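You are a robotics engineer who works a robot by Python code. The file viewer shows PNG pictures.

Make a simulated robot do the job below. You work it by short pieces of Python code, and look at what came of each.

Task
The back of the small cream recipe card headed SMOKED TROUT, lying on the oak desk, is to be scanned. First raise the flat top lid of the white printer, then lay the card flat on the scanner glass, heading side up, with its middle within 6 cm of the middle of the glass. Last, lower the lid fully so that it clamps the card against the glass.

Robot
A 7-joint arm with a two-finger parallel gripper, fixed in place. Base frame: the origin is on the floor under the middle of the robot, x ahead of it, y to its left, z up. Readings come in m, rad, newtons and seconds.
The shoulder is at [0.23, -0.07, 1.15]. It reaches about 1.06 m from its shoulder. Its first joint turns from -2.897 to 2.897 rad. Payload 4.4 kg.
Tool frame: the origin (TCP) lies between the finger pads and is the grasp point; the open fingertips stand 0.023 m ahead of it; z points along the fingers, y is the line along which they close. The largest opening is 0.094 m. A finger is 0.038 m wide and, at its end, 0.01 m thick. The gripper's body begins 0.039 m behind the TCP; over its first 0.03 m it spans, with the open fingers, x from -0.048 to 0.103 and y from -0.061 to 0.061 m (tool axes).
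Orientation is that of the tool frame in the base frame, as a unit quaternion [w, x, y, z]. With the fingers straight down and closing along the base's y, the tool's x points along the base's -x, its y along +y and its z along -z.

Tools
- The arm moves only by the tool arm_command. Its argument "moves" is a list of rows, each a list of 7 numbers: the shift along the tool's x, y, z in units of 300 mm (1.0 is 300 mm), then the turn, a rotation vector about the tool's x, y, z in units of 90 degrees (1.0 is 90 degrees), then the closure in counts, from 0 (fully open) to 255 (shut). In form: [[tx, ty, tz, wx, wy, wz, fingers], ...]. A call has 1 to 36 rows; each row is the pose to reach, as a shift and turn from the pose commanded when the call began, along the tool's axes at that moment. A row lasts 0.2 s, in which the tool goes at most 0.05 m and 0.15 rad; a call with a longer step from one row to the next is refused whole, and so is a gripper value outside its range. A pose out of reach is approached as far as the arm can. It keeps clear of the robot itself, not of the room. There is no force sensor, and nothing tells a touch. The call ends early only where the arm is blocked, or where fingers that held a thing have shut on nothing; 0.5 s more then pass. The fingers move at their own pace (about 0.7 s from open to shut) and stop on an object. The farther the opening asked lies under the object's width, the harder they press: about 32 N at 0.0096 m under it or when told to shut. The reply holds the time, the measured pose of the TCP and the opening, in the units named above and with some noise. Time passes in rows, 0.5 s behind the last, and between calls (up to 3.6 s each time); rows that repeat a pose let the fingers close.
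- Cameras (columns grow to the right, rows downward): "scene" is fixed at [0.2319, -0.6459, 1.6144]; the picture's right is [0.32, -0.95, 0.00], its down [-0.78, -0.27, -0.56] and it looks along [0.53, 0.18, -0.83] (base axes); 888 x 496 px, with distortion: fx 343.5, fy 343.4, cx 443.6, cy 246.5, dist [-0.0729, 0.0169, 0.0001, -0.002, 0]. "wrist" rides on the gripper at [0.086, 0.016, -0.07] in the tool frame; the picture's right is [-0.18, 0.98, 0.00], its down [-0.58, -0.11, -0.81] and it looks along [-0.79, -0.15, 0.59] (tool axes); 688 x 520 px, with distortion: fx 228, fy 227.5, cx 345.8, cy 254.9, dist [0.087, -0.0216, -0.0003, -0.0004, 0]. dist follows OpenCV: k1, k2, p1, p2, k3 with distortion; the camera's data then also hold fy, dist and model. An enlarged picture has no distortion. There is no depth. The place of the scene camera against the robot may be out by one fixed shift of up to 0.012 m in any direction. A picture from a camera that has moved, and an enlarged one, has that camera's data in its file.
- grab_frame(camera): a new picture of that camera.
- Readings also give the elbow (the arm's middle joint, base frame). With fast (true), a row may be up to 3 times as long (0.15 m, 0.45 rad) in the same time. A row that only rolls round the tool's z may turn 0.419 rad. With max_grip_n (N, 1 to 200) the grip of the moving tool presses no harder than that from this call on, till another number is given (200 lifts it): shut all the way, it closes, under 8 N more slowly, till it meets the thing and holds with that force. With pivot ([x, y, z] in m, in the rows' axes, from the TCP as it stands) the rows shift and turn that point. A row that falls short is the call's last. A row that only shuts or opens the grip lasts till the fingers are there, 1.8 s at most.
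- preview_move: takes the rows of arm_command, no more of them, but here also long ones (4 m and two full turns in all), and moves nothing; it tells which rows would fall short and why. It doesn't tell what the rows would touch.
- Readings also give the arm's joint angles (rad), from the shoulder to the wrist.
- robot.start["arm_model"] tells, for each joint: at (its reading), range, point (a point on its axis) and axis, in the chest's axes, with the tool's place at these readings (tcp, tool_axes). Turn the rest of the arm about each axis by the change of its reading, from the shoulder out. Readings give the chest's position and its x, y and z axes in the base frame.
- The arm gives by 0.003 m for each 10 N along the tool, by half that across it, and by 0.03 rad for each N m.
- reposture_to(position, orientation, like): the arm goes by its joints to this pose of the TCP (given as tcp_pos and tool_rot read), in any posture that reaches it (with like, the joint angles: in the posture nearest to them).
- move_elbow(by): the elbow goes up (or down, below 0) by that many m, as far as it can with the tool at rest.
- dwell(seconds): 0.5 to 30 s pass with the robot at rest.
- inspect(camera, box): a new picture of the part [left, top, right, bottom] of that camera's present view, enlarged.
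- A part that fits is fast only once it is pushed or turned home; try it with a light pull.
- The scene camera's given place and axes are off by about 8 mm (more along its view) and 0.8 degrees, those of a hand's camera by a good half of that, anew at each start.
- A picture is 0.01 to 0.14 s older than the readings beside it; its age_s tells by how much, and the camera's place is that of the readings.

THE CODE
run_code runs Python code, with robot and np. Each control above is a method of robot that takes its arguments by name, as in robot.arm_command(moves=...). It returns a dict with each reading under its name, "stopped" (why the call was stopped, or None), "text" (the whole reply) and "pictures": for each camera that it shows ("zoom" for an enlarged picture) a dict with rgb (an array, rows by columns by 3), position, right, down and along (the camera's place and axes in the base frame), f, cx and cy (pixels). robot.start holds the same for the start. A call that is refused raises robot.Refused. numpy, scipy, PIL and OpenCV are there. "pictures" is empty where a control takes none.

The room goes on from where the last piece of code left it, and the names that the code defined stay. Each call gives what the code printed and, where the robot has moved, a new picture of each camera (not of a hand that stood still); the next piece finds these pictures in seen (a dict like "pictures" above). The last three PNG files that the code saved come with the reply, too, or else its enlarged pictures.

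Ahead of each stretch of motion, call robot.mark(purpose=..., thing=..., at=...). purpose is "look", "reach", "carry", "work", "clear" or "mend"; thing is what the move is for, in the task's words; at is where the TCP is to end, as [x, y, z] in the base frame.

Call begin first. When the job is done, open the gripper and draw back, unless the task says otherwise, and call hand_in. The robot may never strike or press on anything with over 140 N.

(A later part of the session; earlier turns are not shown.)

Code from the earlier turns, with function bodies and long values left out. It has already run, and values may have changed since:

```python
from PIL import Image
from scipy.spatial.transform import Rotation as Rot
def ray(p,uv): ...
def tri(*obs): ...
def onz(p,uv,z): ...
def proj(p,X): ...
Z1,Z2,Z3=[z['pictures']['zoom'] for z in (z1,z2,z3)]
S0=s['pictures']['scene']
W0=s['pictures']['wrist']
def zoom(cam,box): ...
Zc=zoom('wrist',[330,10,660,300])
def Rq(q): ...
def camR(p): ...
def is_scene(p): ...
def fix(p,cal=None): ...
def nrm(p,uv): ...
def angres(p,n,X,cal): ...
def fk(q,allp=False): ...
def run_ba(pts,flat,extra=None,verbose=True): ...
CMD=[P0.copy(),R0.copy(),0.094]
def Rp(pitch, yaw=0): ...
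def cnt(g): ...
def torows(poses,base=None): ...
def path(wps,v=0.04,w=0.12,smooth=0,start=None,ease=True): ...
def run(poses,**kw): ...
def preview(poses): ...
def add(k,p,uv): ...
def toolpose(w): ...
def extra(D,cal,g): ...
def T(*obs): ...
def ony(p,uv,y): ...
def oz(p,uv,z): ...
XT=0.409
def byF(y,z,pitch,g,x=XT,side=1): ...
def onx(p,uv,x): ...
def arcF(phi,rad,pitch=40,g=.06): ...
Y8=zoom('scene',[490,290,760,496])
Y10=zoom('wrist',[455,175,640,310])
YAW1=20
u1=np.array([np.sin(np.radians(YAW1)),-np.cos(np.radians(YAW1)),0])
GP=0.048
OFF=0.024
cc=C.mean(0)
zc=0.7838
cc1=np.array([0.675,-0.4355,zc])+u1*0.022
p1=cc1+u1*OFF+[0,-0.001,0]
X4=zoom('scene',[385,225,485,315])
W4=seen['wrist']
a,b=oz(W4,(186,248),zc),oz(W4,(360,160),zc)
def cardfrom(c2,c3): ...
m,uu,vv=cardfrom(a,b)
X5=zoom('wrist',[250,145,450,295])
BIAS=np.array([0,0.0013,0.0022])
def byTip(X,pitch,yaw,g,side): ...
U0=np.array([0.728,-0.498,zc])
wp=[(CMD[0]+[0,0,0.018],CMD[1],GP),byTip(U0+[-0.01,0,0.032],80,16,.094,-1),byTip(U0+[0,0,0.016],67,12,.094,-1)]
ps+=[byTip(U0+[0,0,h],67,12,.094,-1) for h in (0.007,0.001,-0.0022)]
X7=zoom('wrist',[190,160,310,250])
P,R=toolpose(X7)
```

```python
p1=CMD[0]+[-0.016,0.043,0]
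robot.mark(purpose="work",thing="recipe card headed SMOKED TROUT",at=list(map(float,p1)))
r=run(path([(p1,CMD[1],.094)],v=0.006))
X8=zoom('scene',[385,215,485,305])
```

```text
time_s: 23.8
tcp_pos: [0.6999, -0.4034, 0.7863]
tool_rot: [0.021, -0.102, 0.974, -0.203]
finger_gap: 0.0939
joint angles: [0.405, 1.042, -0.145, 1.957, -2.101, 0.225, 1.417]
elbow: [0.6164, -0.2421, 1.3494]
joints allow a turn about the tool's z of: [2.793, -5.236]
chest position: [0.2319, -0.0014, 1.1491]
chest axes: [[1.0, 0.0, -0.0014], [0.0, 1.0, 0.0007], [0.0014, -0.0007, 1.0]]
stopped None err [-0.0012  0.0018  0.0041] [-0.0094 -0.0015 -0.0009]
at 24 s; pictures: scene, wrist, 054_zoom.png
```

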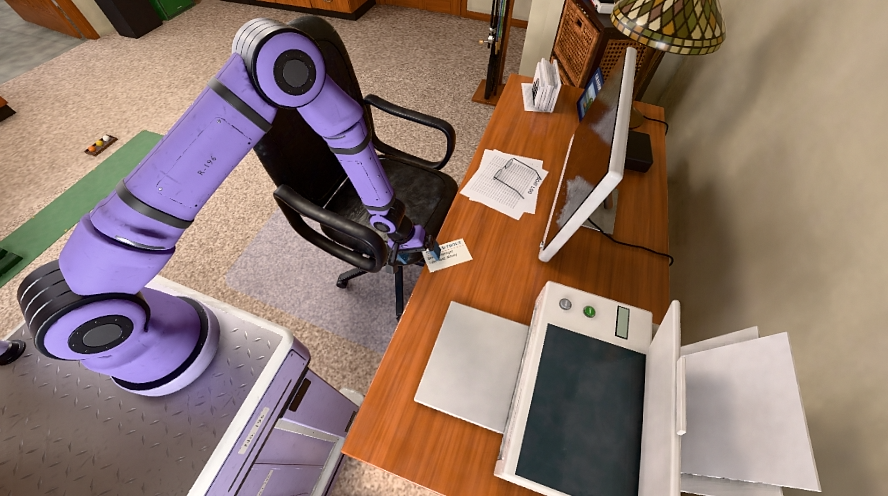

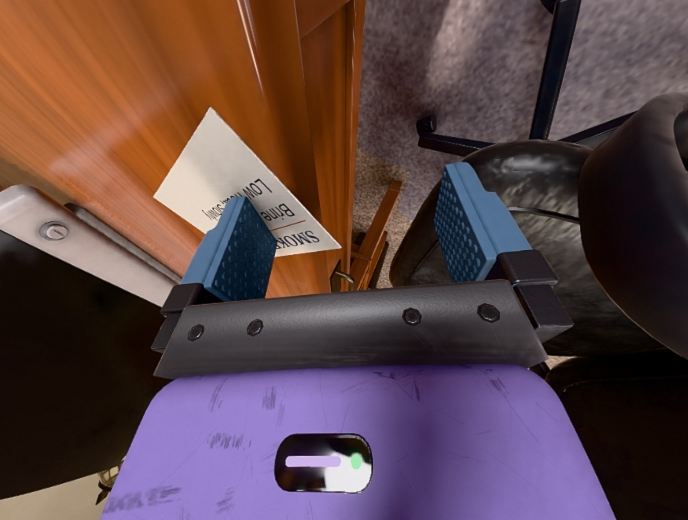

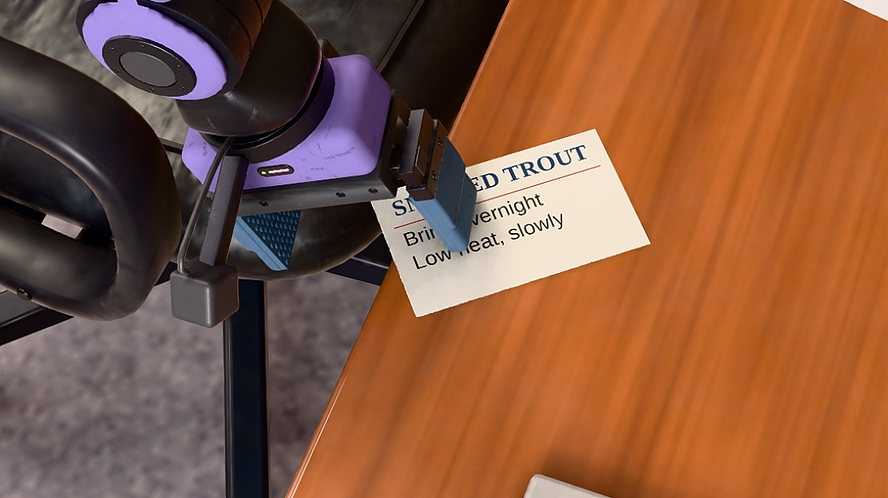

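```python
W5=seen['wrist']
a,b,c=oz(W5,(153,198),zc),oz(W5,(211,106),zc),oz(W5,(342,248),zc)
print(a,b,c,np.linalg.norm(a-b),np.linalg.norm(c-b))
m2,uu,vv=cardfrom(a,b);print(m2-m)
cardfrom(oz(X8,(651,243),zc),oz(X8,(416,317),zc))
print(oz(X8,(510,0),zc),oz(X8,(287,497),zc))
print('arm',T((W5,(585,200)),(X8,(180,240))))
print(fk(r['joint angles'],True))
```

```text
[ 0.7365 -0.5568  0.7838] [ 0.6514 -0.456   0.7838] [ 0.7105 -0.4073  0.7838] 0.13195215476321986 0.07649512710123915
centre [ 0.723  -0.4819  0.7838] yaw 40.14050272549246 c0 [ 0.7111 -0.4089  0.7838] c3 [ 0.653  -0.4578  0.7838]
[-0.0072  0.0204  0.    ]
centre [ 0.7227 -0.4813  0.7838] yaw 39.995443781919455 c0 [ 0.711  -0.4083  0.7838] c3 [ 0.6528 -0.4571  0.7838]
[ 0.8592 -0.4338  0.7838] [ 0.5416 -0.4347  0.7838]
arm (array([ 0.6826, -0.3099,  0.7321]), [0.0034, 0.0034])
(array([ 0.6998, -0.4031,  0.7873]), array([[-0.9785, -0.1885,  0.0837],
       [-0.2063,  0.8967, -0.3917],
       [-0.0012, -0.4005, -0.9163]]), array([[ 0.2306, -0.0698,  0.9898],
       [ 0.2305, -0.0698,  1.1498],
       [ 0.3415, -0.1174,  1.2204],
       [ 0.6175, -0.2423,  1.3494],
       [ 0.6643, -0.2841,  1.2256],
       [ 0.6849, -0.3339,  0.9496],
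       [ 0.6908, -0.3612,  0.8854]]))
at 24 s; pictures: none, as the robot has not moved
```

```python
def bright(p,g=0.45): return (255*(p['rgb']/255.)**g).astype(np.uint8)
Image.fromarray(bright(W5)).crop((388,60,688,420)).resize((750,900),Image.LANCZOS).save('a.png')
Image.fromarray(bright(W4)).crop((388,60,688,420)).resize((750,900),Image.LANCZOS).save('b.png')
Image.fromarray(bright(S0)).crop((260,170,410,290)).resize((900,720),Image.LANCZOS).save('c.png')
```

```text
at 24 s; pictures: a.png, b.png, c.png
```

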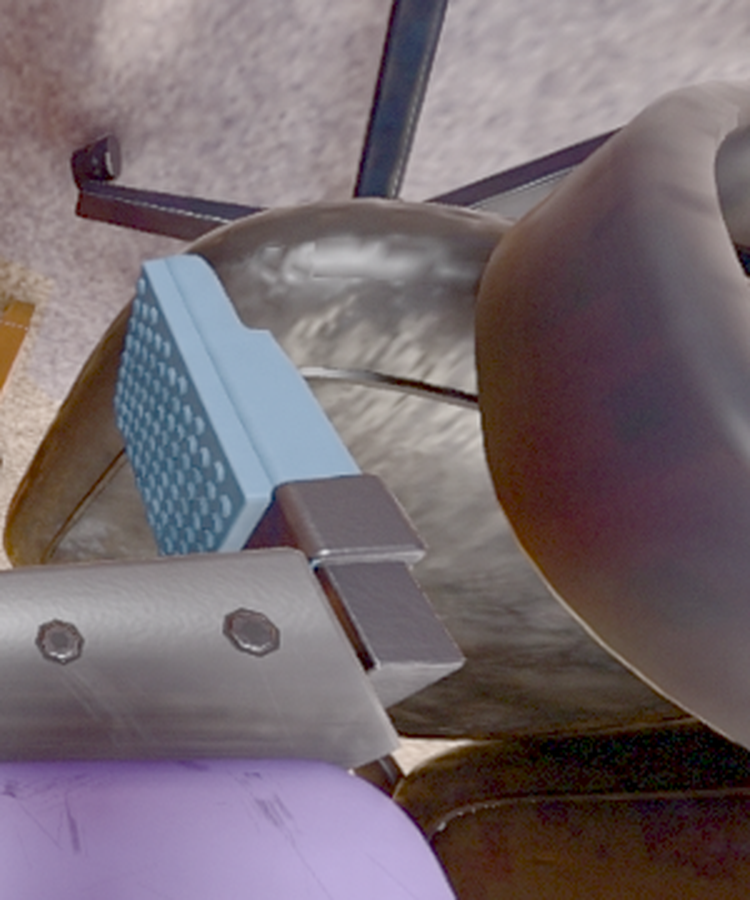

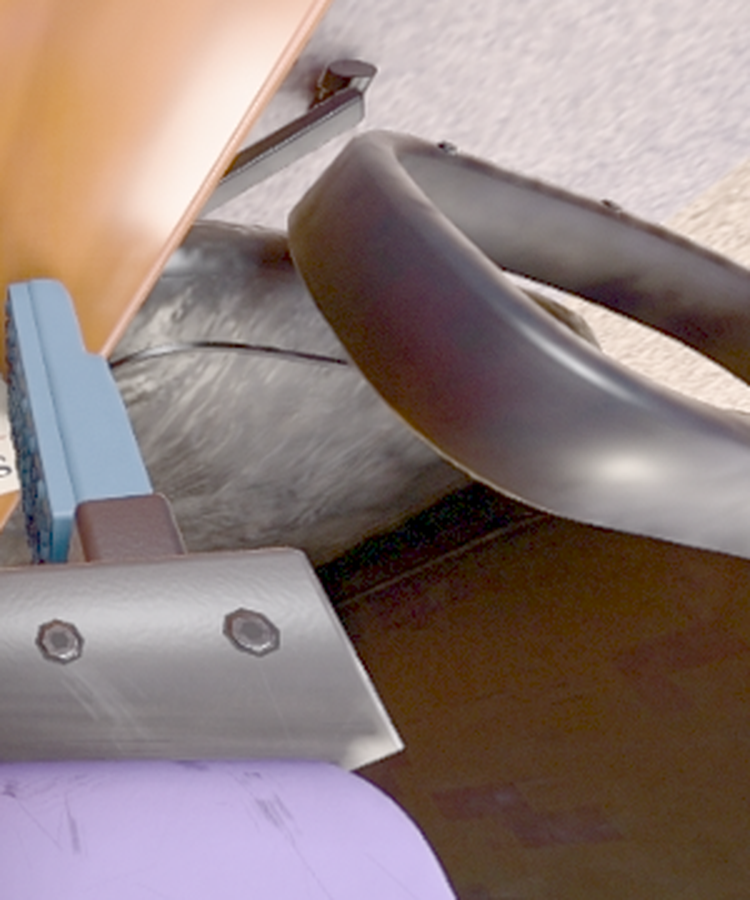

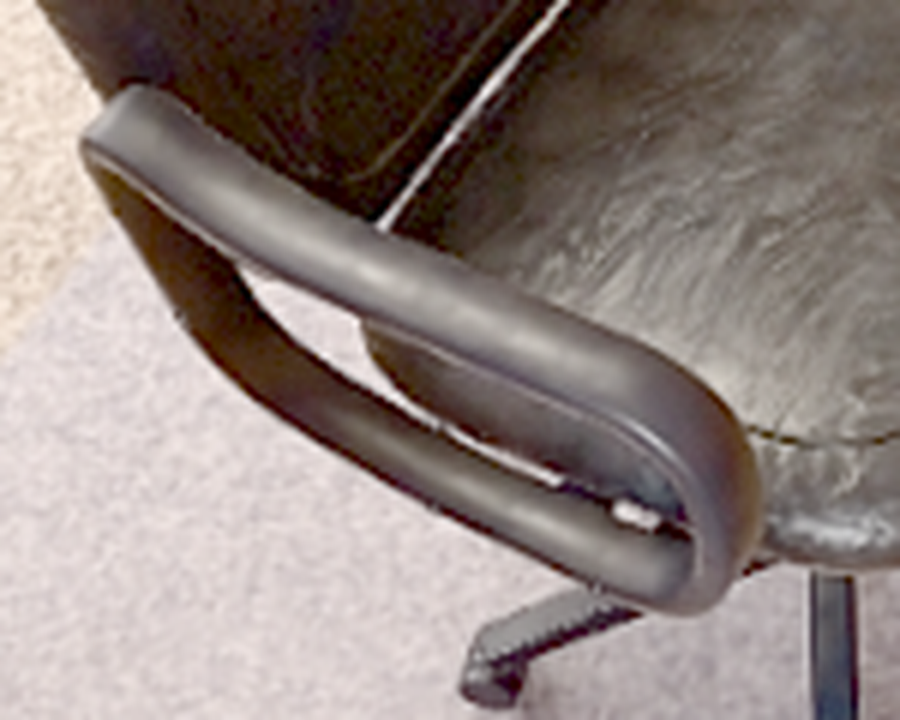

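```python
o,d1=ray(fix(Zc),(150,186));_,d2=ray(fix(Zc),(280,178));n=np.cross(d1,d2)
def onplane(p,uv,o,n):
    a,d=ray(fix(p),uv);return a+d*((o-a)@n)/(d@n)
for p,L in [(W5,[(478,320),(490,470),(560,595),(660,690),(748,752)]),(W4,[(290,230),(350,370),(450,460),(560,515),(748,555)])]:
    for x,y in L: print(onplane(p,(388+x/2.5,60+y/2.5),o,n))
for x,y in [(760,490),(730,410),(640,335),(480,265),(260,160)]: print('s',onplane(S0,(260+x/6,170+y/6),o,n))
```

```text
[ 1.0115 -0.035   0.2239]
[ 0.7996 -0.2173  0.6385]
[ 0.7603 -0.2377  0.7187]
[ 0.7487 -0.2318  0.7457]
[ 0.7455 -0.2208  0.7556]
[ 0.3395 -0.9523  1.4488]
[ 0.8761 -0.0664  0.5111]
[ 0.7623 -0.2271  0.7172]
[ 0.7435 -0.2299  0.7575]
[ 0.7557 -0.1305  0.757 ]
s [ 1.519   0.3008 -0.7951]
s [ 0.8314 -0.1929  0.5754]
s [ 0.7111 -0.2413  0.8251]
s [ 0.7216 -0.1488  0.8266]
s [ 0.7113 -0.0478  0.8757]
at 24 s; pictures: none, as the robot has not moved
```

```python
Un=CMD[0]+BIAS+CMD[1]@np.array([0,-.047,.023])
Ua=np.array([0.760,-0.503,zc]);Ub=Ua+[-0.123,0.053,0]
f=lambda X:byTip(X,67,12,.094,-1)
ps=[f(Un+[0,0,0.008]),f(Un+(Ua-Un)*0.25+[0,0,0.016]),f(Un+(Ua-Un)*0.65+[0,0,0.016]),f(Un+(Ua-Un)*0.93+[0,0,0.009]),f(Ua+[0,0,0.002]),f(Ua+[0,0,-0.0022])]
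ps+=path([f(Ub+[0,0,-0.0022])],v=0.010,start=ps[-1])
robot.mark(purpose="work",thing="recipe card headed SMOKED TROUT",at=list(map(float,ps[-1][0])))
r=run(ps)
X9=zoom('scene',[370,225,470,315])
```

```text
time_s: 28.4
tcp_pos: [0.6269, -0.3972, 0.7854]
tool_rot: [0.022, -0.103, 0.973, -0.204]
finger_gap: 0.0939
joint angles: [0.651, 1.011, 0.063, 2.133, -2.323, 0.45, 1.487]
elbow: [0.5634, -0.3204, 1.3633]
joints allow a turn about the tool's z of: [2.793, -5.061]
chest position: [0.2318, -0.0015, 1.1491]
chest axes: [[1.0, 0.0, -0.0013], [0.0, 1.0, 0.0008], [0.0013, -0.0008, 1.0]]
stopped None err [0.0008 0.003  0.0032] [-0.0116 -0.0033  0.0017]
at 28 s; pictures: scene, wrist, 057_zoom.png
```

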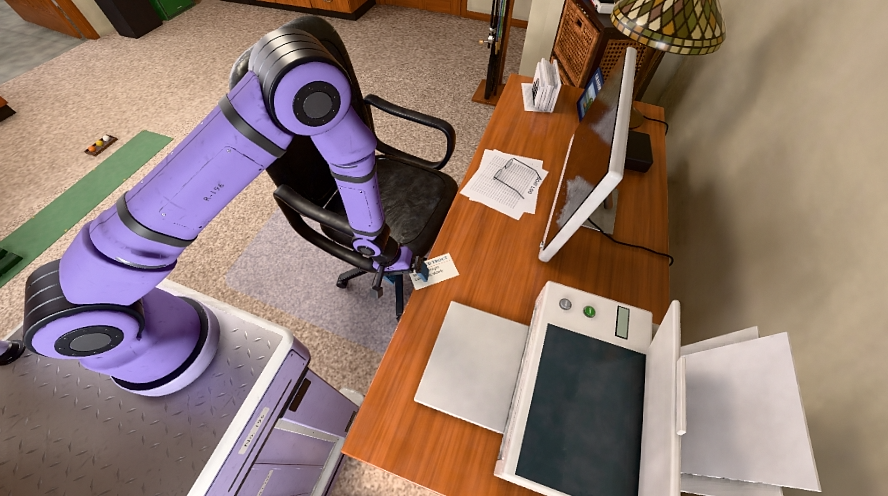

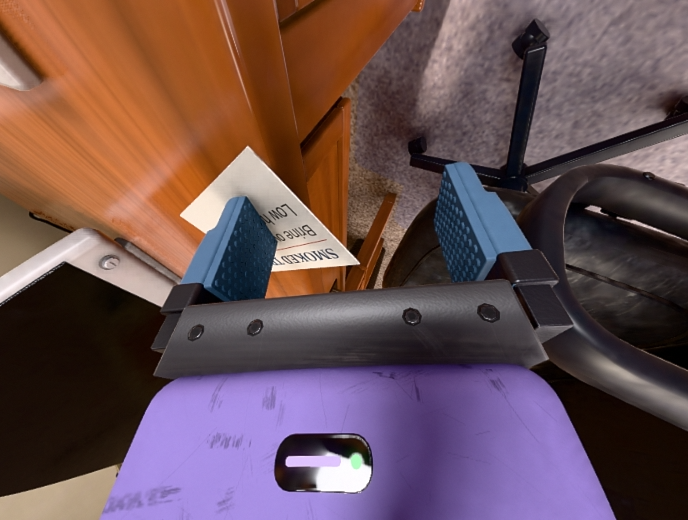

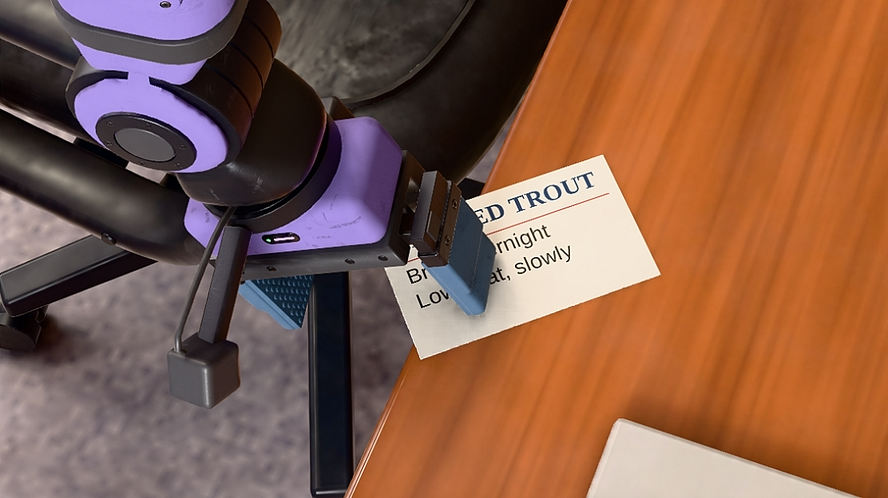

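```python
W6=seen['wrist']
print(oz(W6,(248,146),zc),oz(W6,(359,264),zc))
m3,uu,vv=cardfrom(oz(X9,(661,274),zc),oz(X9,(421,359),zc))
c0=m3-uu*.0635+vv*.038
YG=24;dz=np.array([np.sin(np.radians(YG)),-np.cos(np.radians(YG)),0])
tipc=np.array([c0[0]+0.002,-0.4205,zc+0.0002])
G=tipc-dz*0.023
print('TCP',G)
RG=Rp(1,YG)
wp=[(CMD[0]+[0,0.001,0.007],Rp(64,13),.094),(G-BIAS-dz*0.012+[0,0,0.002],Rp(25,YG),.07),(G-BIAS,RG,.03)]
ps=path(wp,v=0.02,w=0.12,smooth=0.7)
ARM=np.array([[x,y,z] for (y,z,x0) in [(-0.285,0.68,0.70),(-0.275,0.72,0.695),(-0.255,0.745,0.69),(-0.23,0.757,0.69),(-0.18,0.76,0.70),(-0.13,0.76,0.705)] for x in (x0,x0+.03,x0+.055)])
for P,R,g in ps:
    P=P+BIAS
    lo=P+R@np.array([.019,g/2,.023]);up=P+R@np.array([0,-g/2,.023]);cam=P+R@np.array([.103,.03,-.05])
    L=(ARM-P)@R;dd=np.sqrt(L[:,0]**2+L[:,1]**2+(L[:,2]-np.clip(L[:,2],-0.18,-0.04))**2).min()
    print(lo,round(up[2],3),cam,R.T@(c0-P),round(g,3),round(dd,3))
preview(ps);
```

```text
[ 0.5889 -0.4399  0.7838] [ 0.646  -0.3906  0.7838]
centre [ 0.6598 -0.4627  0.7838] yaw 41.77977169402535 c0 [ 0.6459 -0.39    0.7838] c3 [ 0.5892 -0.4406  0.7838]
TCP [ 0.6385 -0.3995  0.784 ]
[ 0.6006 -0.3709  0.7483] 0.789 [ 0.5149 -0.3735  0.8213] [-0.0209  0.0056  0.0036] 0.094 0.164
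[ 0.6023 -0.3751  0.7474] 0.794 [ 0.5143 -0.3725  0.8173] [-0.0198  0.0052  0.0051] 0.091 0.161
[ 0.6049 -0.3804  0.7449] 0.798 [ 0.514  -0.3719  0.8101] [-0.0182  0.0039  0.0049] 0.087 0.156
[ 0.6077 -0.3856  0.7434] 0.801 [ 0.514 -0.372  0.803] [-0.0166  0.0027  0.005 ] 0.083 0.151
[ 0.6107 -0.3906  0.7427] 0.804 [ 0.5142 -0.3728  0.796 ] [-0.015   0.0015  0.0053] 0.079 0.146
[ 0.6138 -0.3954  0.7428] 0.806 [ 0.5147 -0.3742  0.7893] [-0.0133  0.0005  0.0057] 0.076 0.14
[ 0.6171 -0.3998  0.7438] 0.807 [ 0.5155 -0.3763  0.7829] [-0.0115 -0.0003  0.0063] 0.072 0.135
[ 0.6208 -0.4064  0.7473] 0.807 [ 0.5168 -0.3794  0.7763] [-0.0106  0.0001  0.005 ] 0.064 0.13
[ 0.6244 -0.4146  0.7532] 0.805 [ 0.5187 -0.3836  0.7694] [-0.0106  0.001   0.0017] 0.054 0.125
[ 0.6275 -0.4215  0.7599] 0.802 [ 0.5209 -0.3885  0.7626] [-0.0106  0.0011 -0.0017] 0.043 0.119
[ 0.6295 -0.426   0.7657] 0.8 [ 0.5228 -0.3929  0.7574] [-0.0106  0.0007 -0.0044] 0.034 0.115
[ 0.6304 -0.428   0.7686] 0.799 [ 0.5239 -0.3952  0.7549] [-0.0106  0.0003 -0.0057] 0.03 0.113
every row is in reach
at 28 s; pictures: scene, wrist
```

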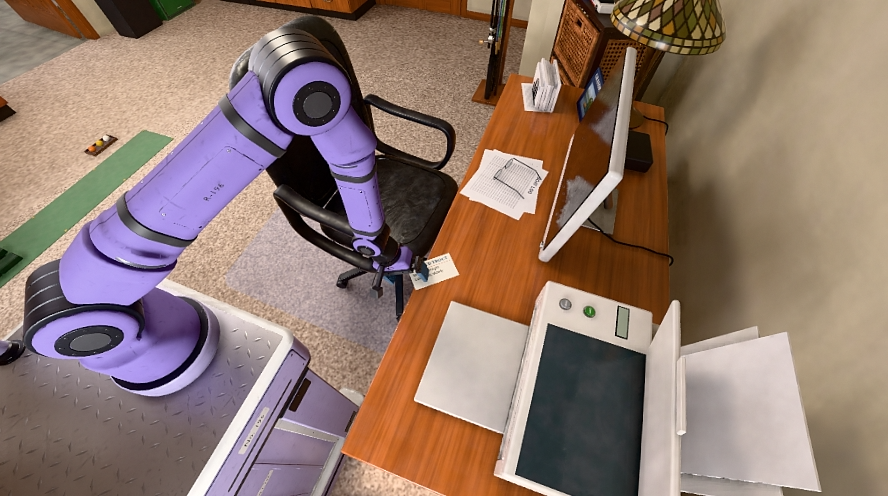

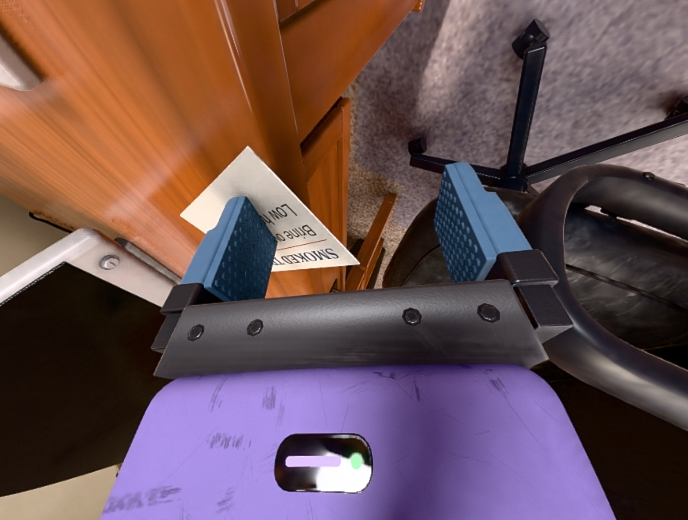

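```python
im=Image.fromarray(bright(W0,0.7)).crop((230,0,370,210)).resize((700,1050),Image.LANCZOS)
from PIL import ImageDraw
d=ImageDraw.Draw(im)
for X in [(0.524,-0.395,0.755),(0.56,-0.38,0.74),(0.62,-0.36,0.725),(0.4,-0.435,0.784),(0.5,-0.435,0.784),(0.6,-0.435,0.784)]:
    uv=(proj(fix(W0),X)-[230,0])*5;d.ellipse([uv[0]-4,uv[1]-4,uv[0]+4,uv[1]+4],fill='cyan')
im.save('a.png')
Image.fromarray(bright(zoom('wrist',[240,0,440,150]),0.7)).save('b.png')
print(T((Z3,(548,385)),(W5,(352,280))))
```

```text
(array([ 0.917 , -0.4269,  0.7077]), [0.0023, 0.0023])
at 28 s; pictures: a.png, b.png
```

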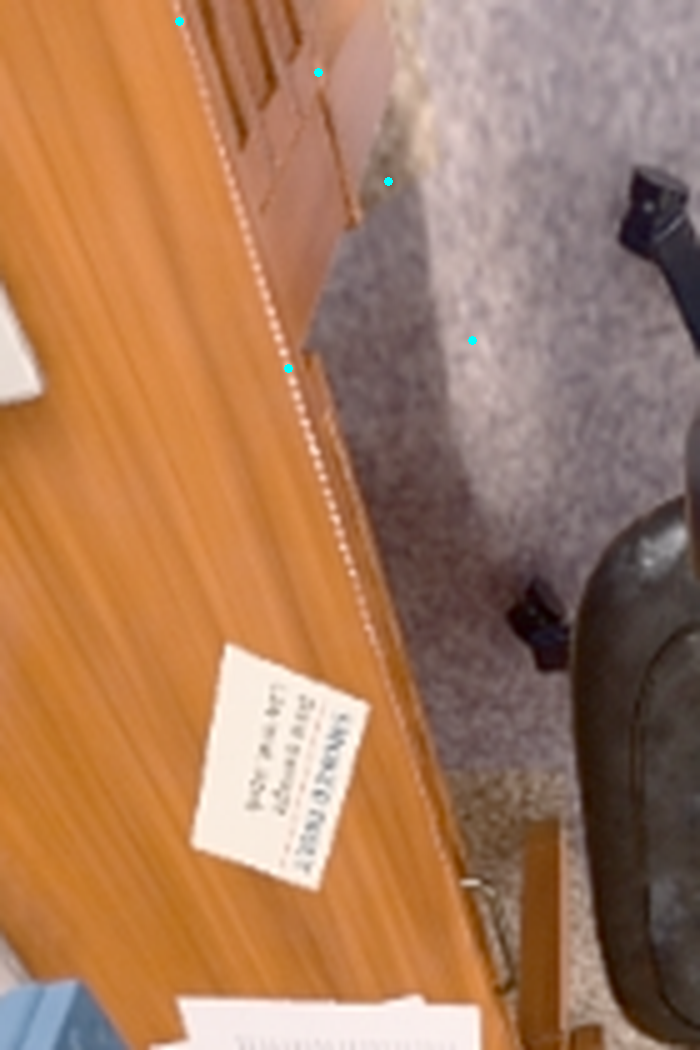

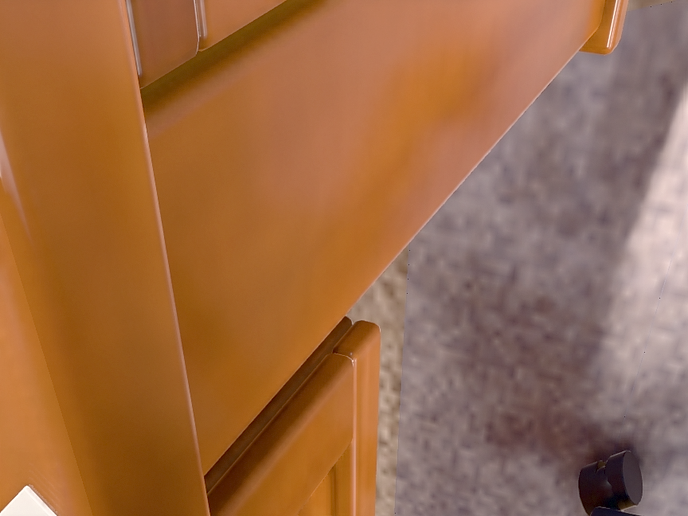

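```python
robot.mark(purpose="reach",thing="recipe card headed SMOKED TROUT",at=list(map(float,G)))
r=run(ps)
V1=zoom('wrist',[250,130,450,290])
P,R=toolpose(V1);print(P,P+R@np.array([0,0,.023]),R)
```

```text
time_s: 31.1
tcp_pos: [0.6376, -0.3996, 0.7841]
tool_rot: [0.148, -0.149, 0.697, -0.686]
finger_gap: 0.0294
joint angles: [0.351, 1.395, -0.099, 2.079, -2.356, 1.723, 1.876]
elbow: [0.6682, -0.2346, 1.1925]
joints allow a turn about the tool's z of: [1.571, -5.585]
chest position: [0.232, -0.0014, 1.1491]
chest axes: [[1.0, -0.0002, -0.0015], [0.0002, 1.0, 0.0007], [0.0015, -0.0007, 1.0]]
stopped None err [-0.0009  0.0012  0.0023] [-0.001  -0.0025  0.0042]
[ 0.6393 -0.3999  0.783 ] [ 0.6486 -0.4209  0.7827] [[-0.9129 -0.0055  0.4083]
 [-0.4083  0.012  -0.9128]
 [ 0.0001 -0.9999 -0.0132]]
at 31 s; pictures: scene, wrist, 063_zoom.png
```

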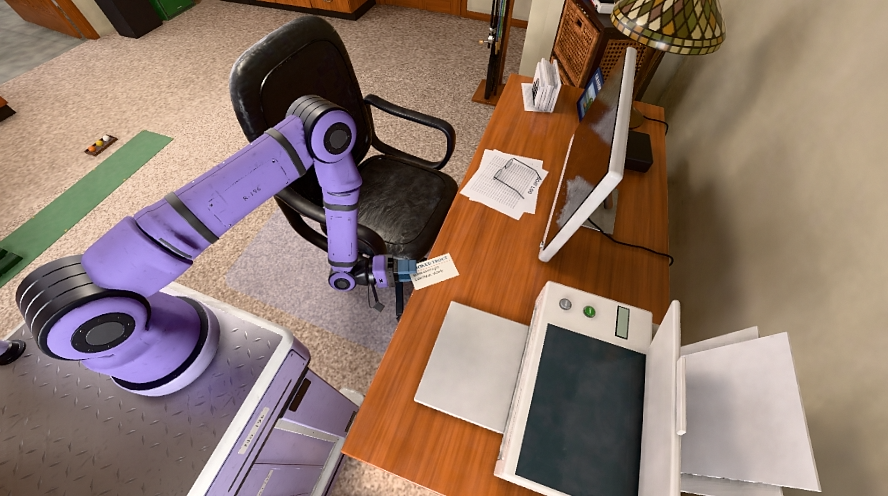

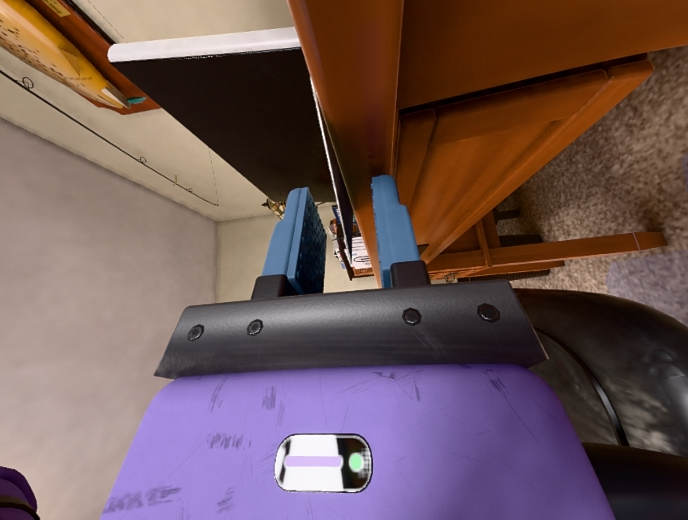

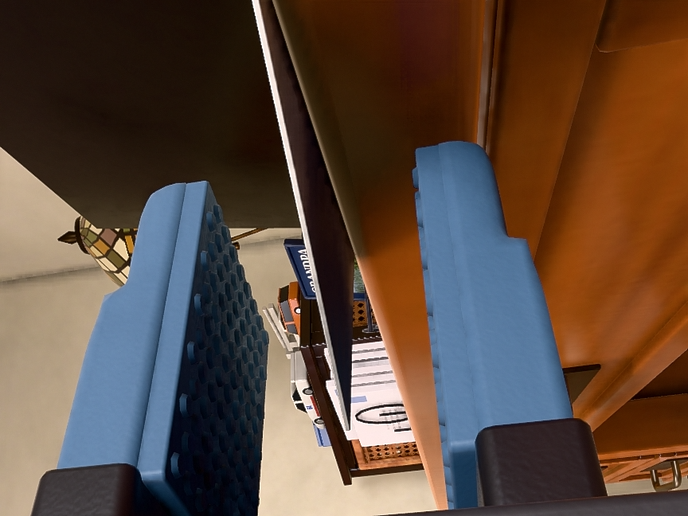

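```python
def intool(p,uv,x):
    P,R=toolpose(p);o,d=ray(fix(p),uv);o=R.T@(o-P);d=R.T@d;return o+d*(x-o[0])/d[0]
k=intool(V1,(348,429),-0.0106);print(k,intool(V1,(416,149),.019),intool(V1,(207,181),.019))
assert abs(k[1])<0.003
robot.mark(purpose="reach",thing="recipe card headed SMOKED TROUT",at=list(map(float,G)))
p=CMD[0]+[0,0,-k[1]+0.0004]
r=run([(p,CMD[1],0.0),(p,CMD[1],0.0),(p,CMD[1],0.0)])
V2=zoom('scene',[370,225,470,315])
```

```text
[-0.0106  0.0006 -0.0049] [0.019  0.0157 0.0224] [ 0.019  -0.0156  0.0225]
time_s: 32.1
tcp_pos: [0.6371, -0.3982, 0.7848]
tool_rot: [0.148, -0.149, 0.696, -0.687]
finger_gap: 0.0006
joint angles: [0.351, 1.395, -0.099, 2.077, -2.356, 1.723, 1.874]
elbow: [0.6682, -0.2346, 1.1925]
joints allow a turn about the tool's z of: [1.571, -5.585]
chest position: [0.2319, -0.0013, 1.1491]
chest axes: [[1.0, 0.0, -0.0014], [0.0, 1.0, 0.0007], [0.0014, -0.0007, 1.0]]
stopped None err [-0.0014  0.0026  0.0032] [-0.0038 -0.0031  0.0042]
at 32 s; pictures: scene, wrist, 066_zoom.png
```

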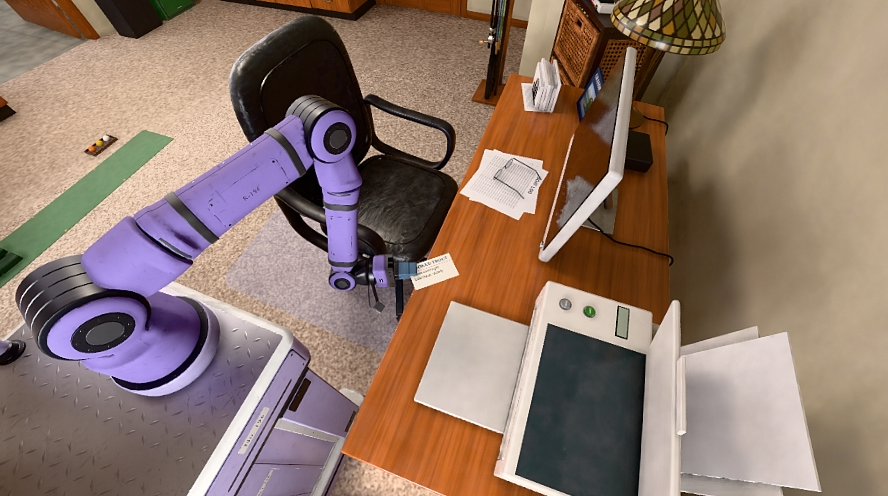

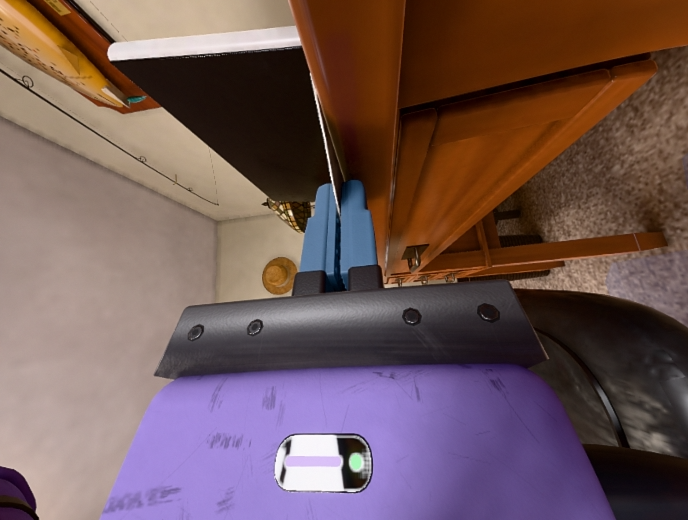

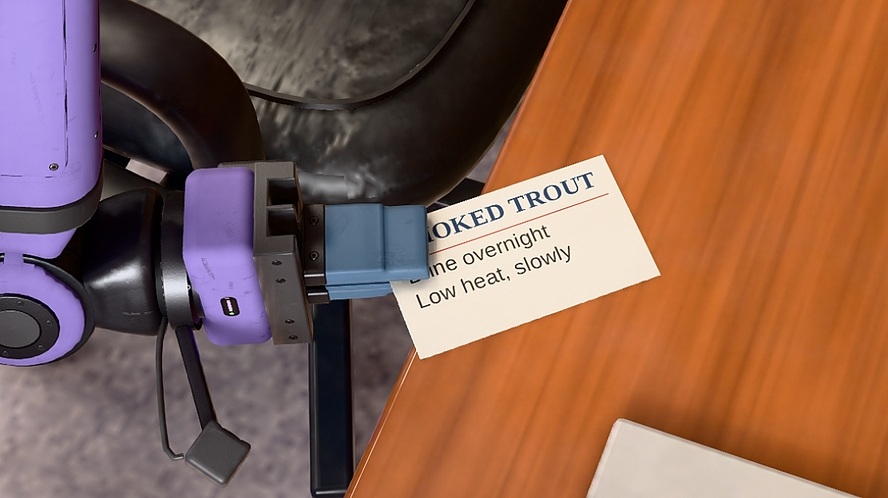

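```python
Pg,Rg=CMD[0]+BIAS,CMD[1]
CW=np.array([m3-uu*.0635+vv*.038,m3+uu*.0635+vv*.038,m3+uu*.0635-vv*.038,m3-uu*.0635-vv*.038])
CT=(CW-Pg)@Rg;CT[:,1]=0;print(CT)
ZG=0.908
RPL=Rot.from_euler('x',25,degrees=True).as_matrix()@Rp(0,-(41.8-YG))
far=np.array([0.4095,-0.9385,ZG+0.001])
PPL=far-RPL@((CT[1]+CT[2])/2)
print(PPL,'\n',PPL+CT@RPL.T)
BODY=np.array([[x,y,z] for x in (-.048,.103) for y in (-.061,.061) for z in (-.039,-.07)])
print((PPL+BODY@RPL.T))
wp=[(CMD[0]+[-0.004,0.003,0.085],Rp(1,YG),0),(np.array([0.54,-0.53,0.985]),Rp(14,5),0),(PPL-BIAS+[0.01,0.09,0.04],RPL,0),(PPL-BIAS+[0,0,0.014],RPL,0)]
ps=path(wp,v=0.035,w=0.1,smooth=1.5)
for P,R,g in ps: print(P,(P+CT@R.T)[:,1:].min(0),(P+BODY@R.T)[:,1:].min(0))
pv=robot.preview_move(moves=torows(ps));print(pv['text'])
assert 'every row' in pv['text']
robot.mark(purpose="carry",thing="recipe card headed SMOKED TROUT",at=list(map(float,PPL)))
r=run(ps)
V3=zoom('scene',[490,310,690,496])
```

```text
[[-0.0106  0.     -0.0057]
 [-0.0494  0.      0.1152]
 [ 0.023   0.      0.1384]
 [ 0.0618  0.      0.0175]]
[ 0.4357 -0.8254  0.9617] 
 [[ 0.4475 -0.8234  0.9627]
 [ 0.4475 -0.9385  0.909 ]
 [ 0.3715 -0.9385  0.909 ]
 [ 0.3715 -0.8234  0.9627]]
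[[ 0.4934 -0.8308  1.0265]
 [ 0.5028 -0.8041  1.039 ]
 [ 0.4934 -0.7793  0.9159]
 [ 0.5028 -0.7525  0.9284]
 [ 0.3496 -0.789   1.046 ]
 [ 0.3591 -0.7622  1.0585]
 [ 0.3496 -0.7374  0.9355]
 [ 0.3591 -0.7107  0.9479]]
[ 0.6378 -0.4002  0.7973] [-0.536   0.7949] [-0.4075  0.737 ]
[ 0.6363 -0.3992  0.827 ] [-0.535   0.8246] [-0.4065  0.7667]
[ 0.6323 -0.4019  0.8595] [-0.538   0.8562] [-0.4085  0.7994]
[ 0.6202 -0.4178  0.8842] [-0.5551  0.8769] [-0.4217  0.8248]
[ 0.604  -0.4404  0.9048] [-0.5787  0.8921] [-0.4405  0.8467]
[ 0.5877 -0.4633  0.9253] [-0.6019  0.9071] [-0.4596  0.8689]
[ 0.5713 -0.4862  0.9457] [-0.6244  0.9222] [-0.4788  0.8913]
[ 0.555  -0.5091  0.9661] [-0.6464  0.9373] [-0.4982  0.914 ]
[ 0.5392 -0.5342  0.9818] [-0.6699  0.9482] [-0.5197  0.9319]
[ 0.5245 -0.564   0.9873] [-0.6977  0.95  ] [-0.5456  0.9385]
[ 0.5102 -0.5953  0.9896] [-0.7265  0.9489] [-0.5779  0.9415]
[ 0.4959 -0.6266  0.9918] [-0.7548  0.948 ] [-0.6142  0.9443]
[ 0.4816 -0.658   0.994 ] [-0.7825  0.9474] [-0.6506  0.9471]
[ 0.4673 -0.6893  0.9962] [-0.8097  0.947 ] [-0.687   0.9498]
[ 0.4536 -0.7208  0.9978] [-0.8367  0.9463] [-0.7233  0.9518]
[ 0.4445 -0.7532  0.9941] [-0.8666  0.9415] [-0.7583  0.9483]
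[ 0.4402 -0.7865  0.9851] [-0.8996  0.9324] [-0.792   0.9394]
[ 0.4372 -0.8133  0.9774] [-0.9264  0.9247] [-0.8187  0.9316]
[ 0.4357 -0.8267  0.9735] [-0.9398  0.9208] [-0.8321  0.9277]
every row is in reach
time_s: 36.4
tcp_pos: [0.434, -0.8253, 0.9749]
tool_rot: [-0.131, 0.086, 0.834, -0.53]
finger_gap: 0.0006
joint angles: [0.883, 1.012, -0.412, 1.639, -2.039, 0.572, 1.133]
elbow: [0.4818, -0.4, 1.3622]
joints allow a turn about the tool's z of: [2.967, -5.411]
chest position: [0.2317, -0.0021, 1.1491]
chest axes: [[1.0, 0.0, -0.0012], [0.0, 1.0, 0.0013], [0.0012, -0.0013, 1.0]]
stopped None err [-0.0017  0.0014  0.0014] [ 0.0015 -0.0025 -0.0054]
at 36 s; pictures: scene, wrist, 070_zoom.png
```

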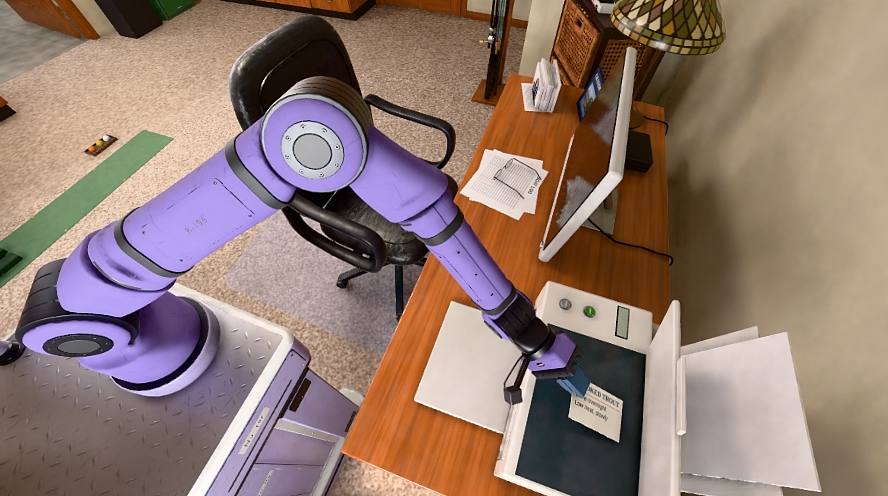

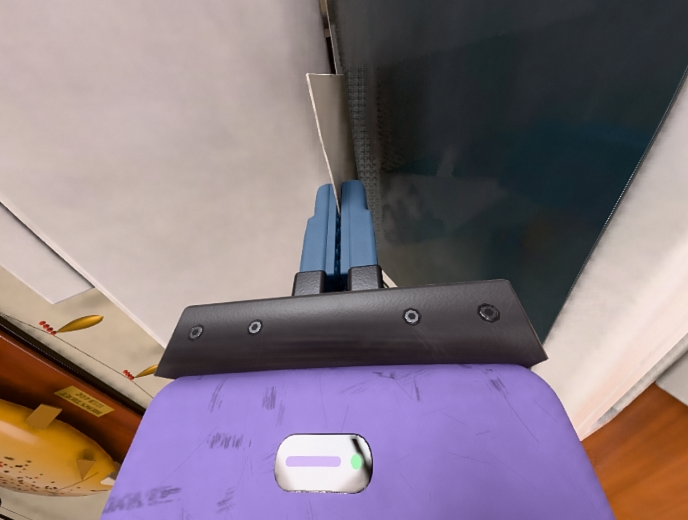

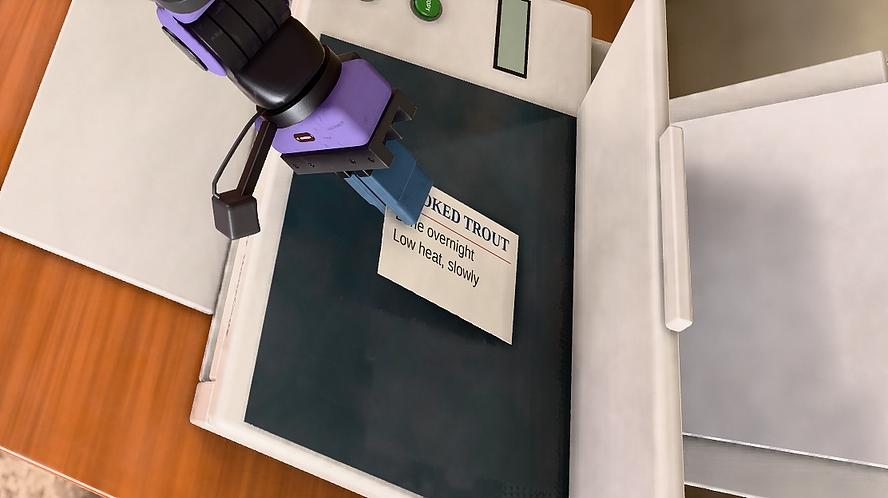

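```python
W7=seen['wrist']
P,R=toolpose(W7);Cn=P+CT@R.T;print(Cn)
print(T((W7,(307,74)),(V3,(378,273))),T((W7,(343,74)),(V3,(512,345))))
print([proj(fix(V3),X) for X in Cn])
# glass front edge: plane from scene, rays from wrist
o,d1=ray(fix(V3),(245,420));_,d2=ray(fix(V3),(321,35));n=np.cross(d1,d2)
for uv in [(687,70),(620,202),(547,342)]: print('glass edge',onplane(W7,uv,o,n))
GR=0.044;RR=Rp(44,-16)
Ff=np.array([0.432,-0.839,ZG+0.011])
def byL(F,R,g): return (np.array(F)-R@np.array([0,g/2,0.023])-BIAS,R,g)
ps=[(PPL-BIAS+[0,0,h],RPL,0) for h in (0.007,0.002,0.0)]
ps+=[(PPL-BIAS,RPL,0.016)]
ps+=path([byL(Ff,RR,GR)],v=0.008,w=0.07,start=ps[-1])
for P,R,g in ps:
    P=P+BIAS
    print(round(g,3),P+R@np.array([-0.0106,g/2,-0.0057]),min((P+R@np.array([x,g/2+.01,.023]))[2] for x in(-.019,.019)),(P+BODY@R.T)[:,2].min())
```

```text
[[ 0.4467 -0.8232  0.976 ]
 [ 0.4464 -0.9383  0.9222]
 [ 0.3704 -0.9381  0.9224]
 [ 0.3707 -0.8231  0.9761]]
(array([ 0.3704, -0.8247,  0.9768]), [0.0001, 0.0001]) (array([ 0.369 , -0.9377,  0.92  ]), [0.0002, 0.0002])
[array([390.6466, 162.7635]), array([520.2013, 233.7762]), array([514.1048, 343.3152]), array([375.3423, 272.0156])]
glass edge [ 0.3872 -0.7723  0.8987]
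glass edge [ 0.4221 -0.7727  0.8966]
glass edge [ 0.5071 -0.7739  0.8895]
0 [ 0.4476 -0.8234  0.9697] 0.9479665794374158 0.9229463128373789
0 [ 0.4476 -0.8234  0.9647] 0.9429665794374158 0.9179463128373789
0 [ 0.4476 -0.8234  0.9627] 0.9409665794374158 0.9159463128373789
0.016 [ 0.4476 -0.82    0.9554] 0.9337161171411227 0.9159463128373789
0.018 [ 0.4474 -0.8204  0.9538] 0.9315773380159498 0.917243717772414
0.023 [ 0.4473 -0.821   0.951 ] 0.9276817641492628 0.919800644228079
0.028 [ 0.4472 -0.8215  0.9477] 0.9233635890851057 0.9229703517573935
0.033 [ 0.4473 -0.8219  0.9447] 0.9193612334819714 0.9262921774401333
0.038 [ 0.4475 -0.822   0.9419] 0.9157036084075576 0.9297417254904963
0.042 [ 0.4477 -0.8221  0.9399] 0.9130435955562435 0.9325765525621428
0.044 [ 0.4479 -0.8221  0.9389] 0.9118066019966135 0.9340145667552504
at 36 s; pictures: none, as the robot has not moved
```

```python
o,d1=ray(fix(V3),(321,35));_,d2=ray(fix(V3),(577,117));n=np.cross(d1,d2)
zz=[onplane(p,uv,o,n) for p,uv in [(Y10,(58,40)),(Y10,(686,304)),(W7,(389,279))]];print(zz)
assert abs(np.median([z[2] for z in zz])-ZG)<0.003
back=-(RR[:,2]*[1,1,0]);back/=np.linalg.norm(back)
ps+=path([byL(Ff+back*0.048,Rp(52,-14),0.05)],v=0.010,w=0.07,start=ps[-1])
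robot.mark(purpose="carry",thing="recipe card headed SMOKED TROUT",at=list(map(float,ps[-1][0])))
r=run(ps)
V4=zoom('scene',[490,310,690,496])
```

```text
[array([ 0.5592, -0.9829,  0.9097]), array([ 0.5573, -0.8029,  0.9099]), array([ 0.5589, -0.9115,  0.9089])]
time_s: 40.4
tcp_pos: [0.4424, -0.7977, 0.951]
tool_rot: [-0.042, 0.117, 0.938, -0.323]
finger_gap: 0.0488
joint angles: [1.086, 0.911, -0.173, 1.625, -1.302, 0.264, 0.312]
elbow: [0.408, -0.4213, 1.4009]
joints allow a turn about the tool's z of: [4.887, -3.316]
chest position: [0.2316, -0.0022, 1.1491]
chest axes: [[1.0, 0.0, -0.0011], [0.0, 1.0, 0.0014], [0.0011, -0.0014, 1.0]]
stopped None err [-0.0015  0.0018  0.0007] [ 0.0004  0.0032 -0.0049]
at 40 s; pictures: scene, wrist, 073_zoom.png
```

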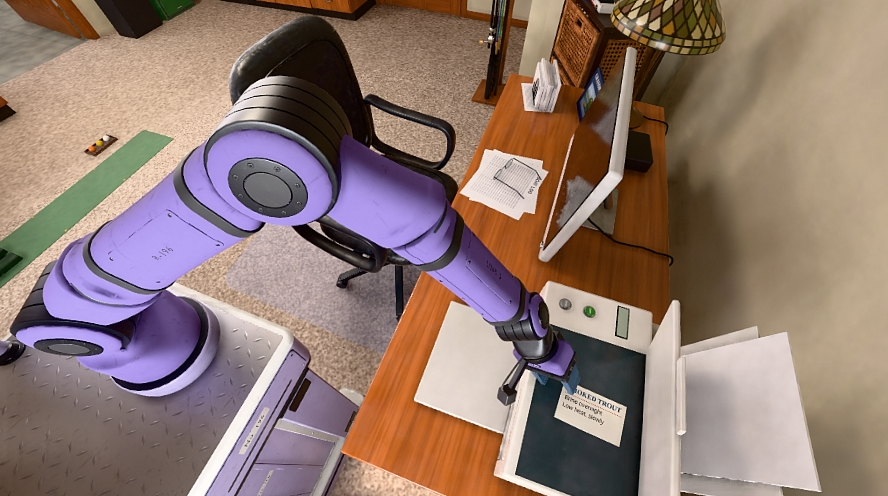

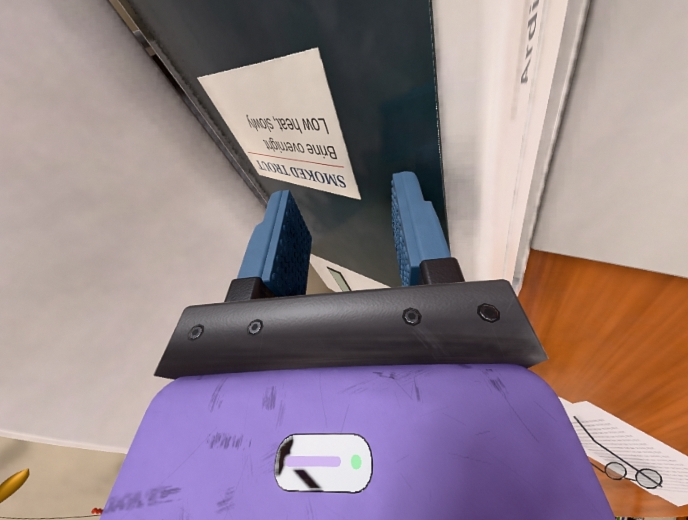

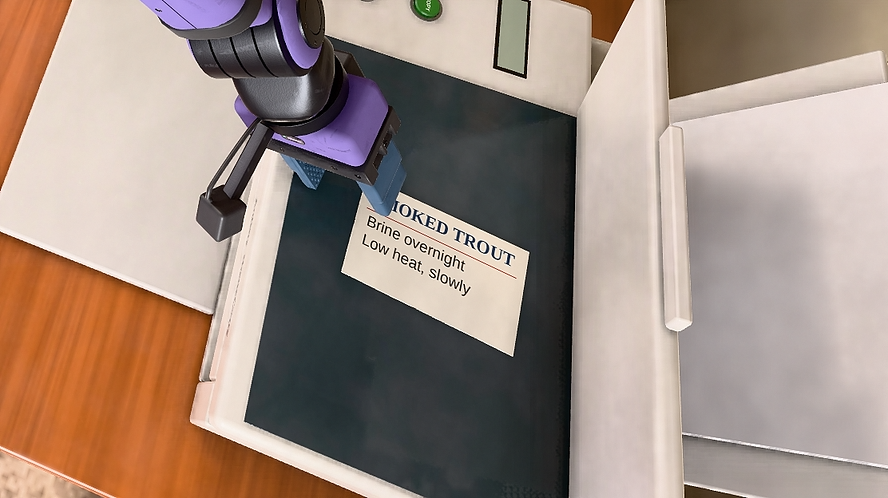

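```python
W8=seen['wrist']
k3=T((W8,(318,47)),(V4,(341,272)));k2=T((W8,(197,78)),(V4,(513,356)));print(k3,k2)
mg,_,_=cardfrom(oz(V4,(513,356),0.9095),oz(V4,(341,272),0.9095))
gl=[oz(V4,uv,0.909) for uv in [(245,420),(577,117)]];print('glass',gl,'offset',mg-np.mean(gl,0))
print('tab now',onx(V4,(678,323),0.3605),'before',onx(Y8,(567,335),0.3605))
HY,HZ=-0.985,0.917
def lidpose(th,r_,n_,pitch,g):
    a=np.radians(th);X=[XT,HY+r_*np.cos(a)-n_*np.sin(a),HZ+r_*np.sin(a)+n_*np.cos(a)]
    return byTip(X,pitch,0,g,-1)
tabc=np.array([-0.9138,1.1530]);th0=np.degrees(np.arctan2(tabc[1]-HZ,tabc[0]-HY)-np.arctan2(0.004,0.247));print(th0,np.hypot(tabc[1]-HZ,tabc[0]-HY))
wp=[(CMD[0]+[-0.006,0.004,0.06],Rp(54,-10),.045),(np.array([0.415,-0.825,1.18]),Rp(60,0),.03),lidpose(th0,0.283,0.012,62,.03),lidpose(th0,0.258,0.016,62,.03),lidpose(th0,0.234,0.020,62,.03)]
ps=path(wp[:3],v=0.035,smooth=1.2,ease=False)
ps+=path(wp[3:],v=0.016,start=ps[-1],ease=False)
for P,R,g in ps: print(P+BIAS+R@np.array([0,-g/2-.01,.023]),P+BIAS+R@np.array([0,g/2,.023]))
cl=[lidpose(t,0.231,0.0075,25+37*t/72,.02) for t in np.linspace(th0,0,10)]
pv=robot.preview_move(moves=torows(ps+cl));print(pv['text'])
```

```text
(array([ 0.3768, -0.8181,  0.9077]), [0.0003, 0.0003]) (array([ 0.3644, -0.9437,  0.9086]), [0.0004, 0.0004])
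centre [ 0.4085 -0.8842  0.9095] yaw -5.531422199376621 c0 [ 0.4524 -0.8247  0.9095] c3 [ 0.3768 -0.8174  0.9095]
glass [array([ 0.262 , -0.7705,  0.909 ]), array([ 0.5596, -0.9836,  0.909 ])] offset [-0.0023 -0.0072  0.0005]
tab now [ 0.3605 -0.9166  1.1464] before [ 0.3605 -0.9179  1.1446]
72.2839184942223 0.24650647050331154
[ 0.4322 -0.8359  0.9876] [ 0.4416 -0.7911  0.9533]
[ 0.4303 -0.8352  1.0191] [ 0.4377 -0.7917  0.9872]
[ 0.4275 -0.839   1.0499] [ 0.4331 -0.797   1.0206]
[ 0.4245 -0.8436  1.0808] [ 0.4286 -0.8032  1.0539]
[ 0.4215 -0.848   1.1116] [ 0.424  -0.8094  1.0871]
[ 0.4183 -0.8524  1.1425] [ 0.4196 -0.8157  1.1203]
[ 0.4152 -0.8613  1.17  ] [ 0.4154 -0.8262  1.1497]
[ 0.4121 -0.8874  1.1846] [ 0.4121 -0.8524  1.1652]
[ 0.409  -0.9191  1.1949] [ 0.409  -0.8838  1.1761]
[ 0.409  -0.9248  1.1838] [ 0.409  -0.8894  1.165 ]
[ 0.409  -0.9304  1.1727] [ 0.409  -0.8951  1.1539]
[ 0.409  -0.936   1.1617] [ 0.409  -0.9007  1.1429]
[ 0.409  -0.9417  1.1507] [ 0.409  -0.9064  1.1319]
every row is in reach
at 40 s; pictures: scene, wrist
```

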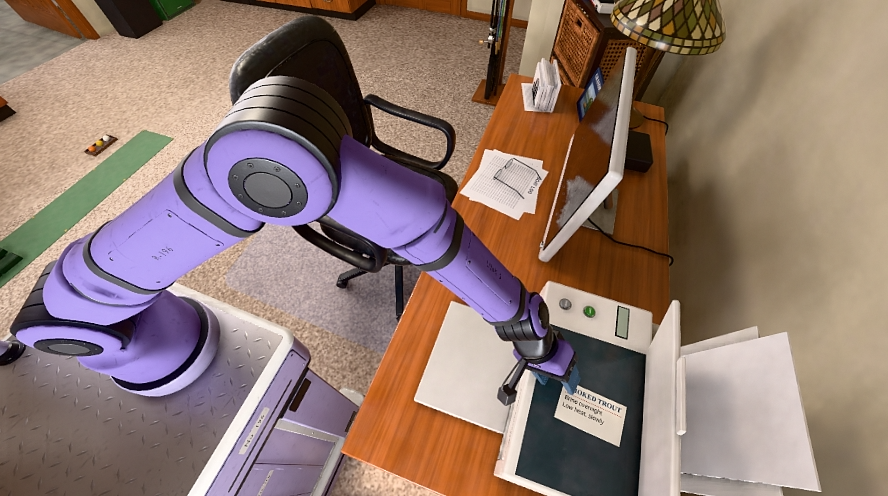

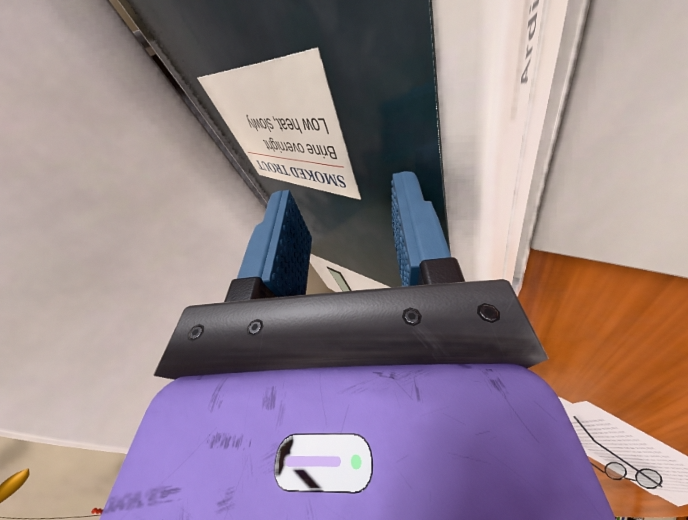

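```python
ps[-1]=lidpose(th0,0.236,0.019,62,.03)
robot.mark(purpose="reach",thing="flat top lid of the white printer",at=list(map(float,ps[-1][0])))
r=run(ps)
V5=zoom('wrist',[250,100,450,290])
```

```text
time_s: 43.4
tcp_pos: [0.4071, -0.907, 1.1594]
tool_rot: [0.0, 0.0, 0.971, -0.24]
finger_gap: 0.0297
joint angles: [1.611, 0.888, 0.548, 1.121, -0.737, 0.826, -0.937]
elbow: [0.2373, -0.4536, 1.414]
joints allow a turn about the tool's z of: [4.712, -2.269]
chest position: [0.2312, -0.0013, 1.1498]
chest axes: [[1.0, 0.0, -0.0009], [0.0, 1.0, 0.0016], [0.0009, -0.0016, 1.0]]
stopped None err [-0.0019  0.0015  0.0007] [0.0041 0.     0.    ]
at 43 s; pictures: scene, wrist, 078_zoom.png
```

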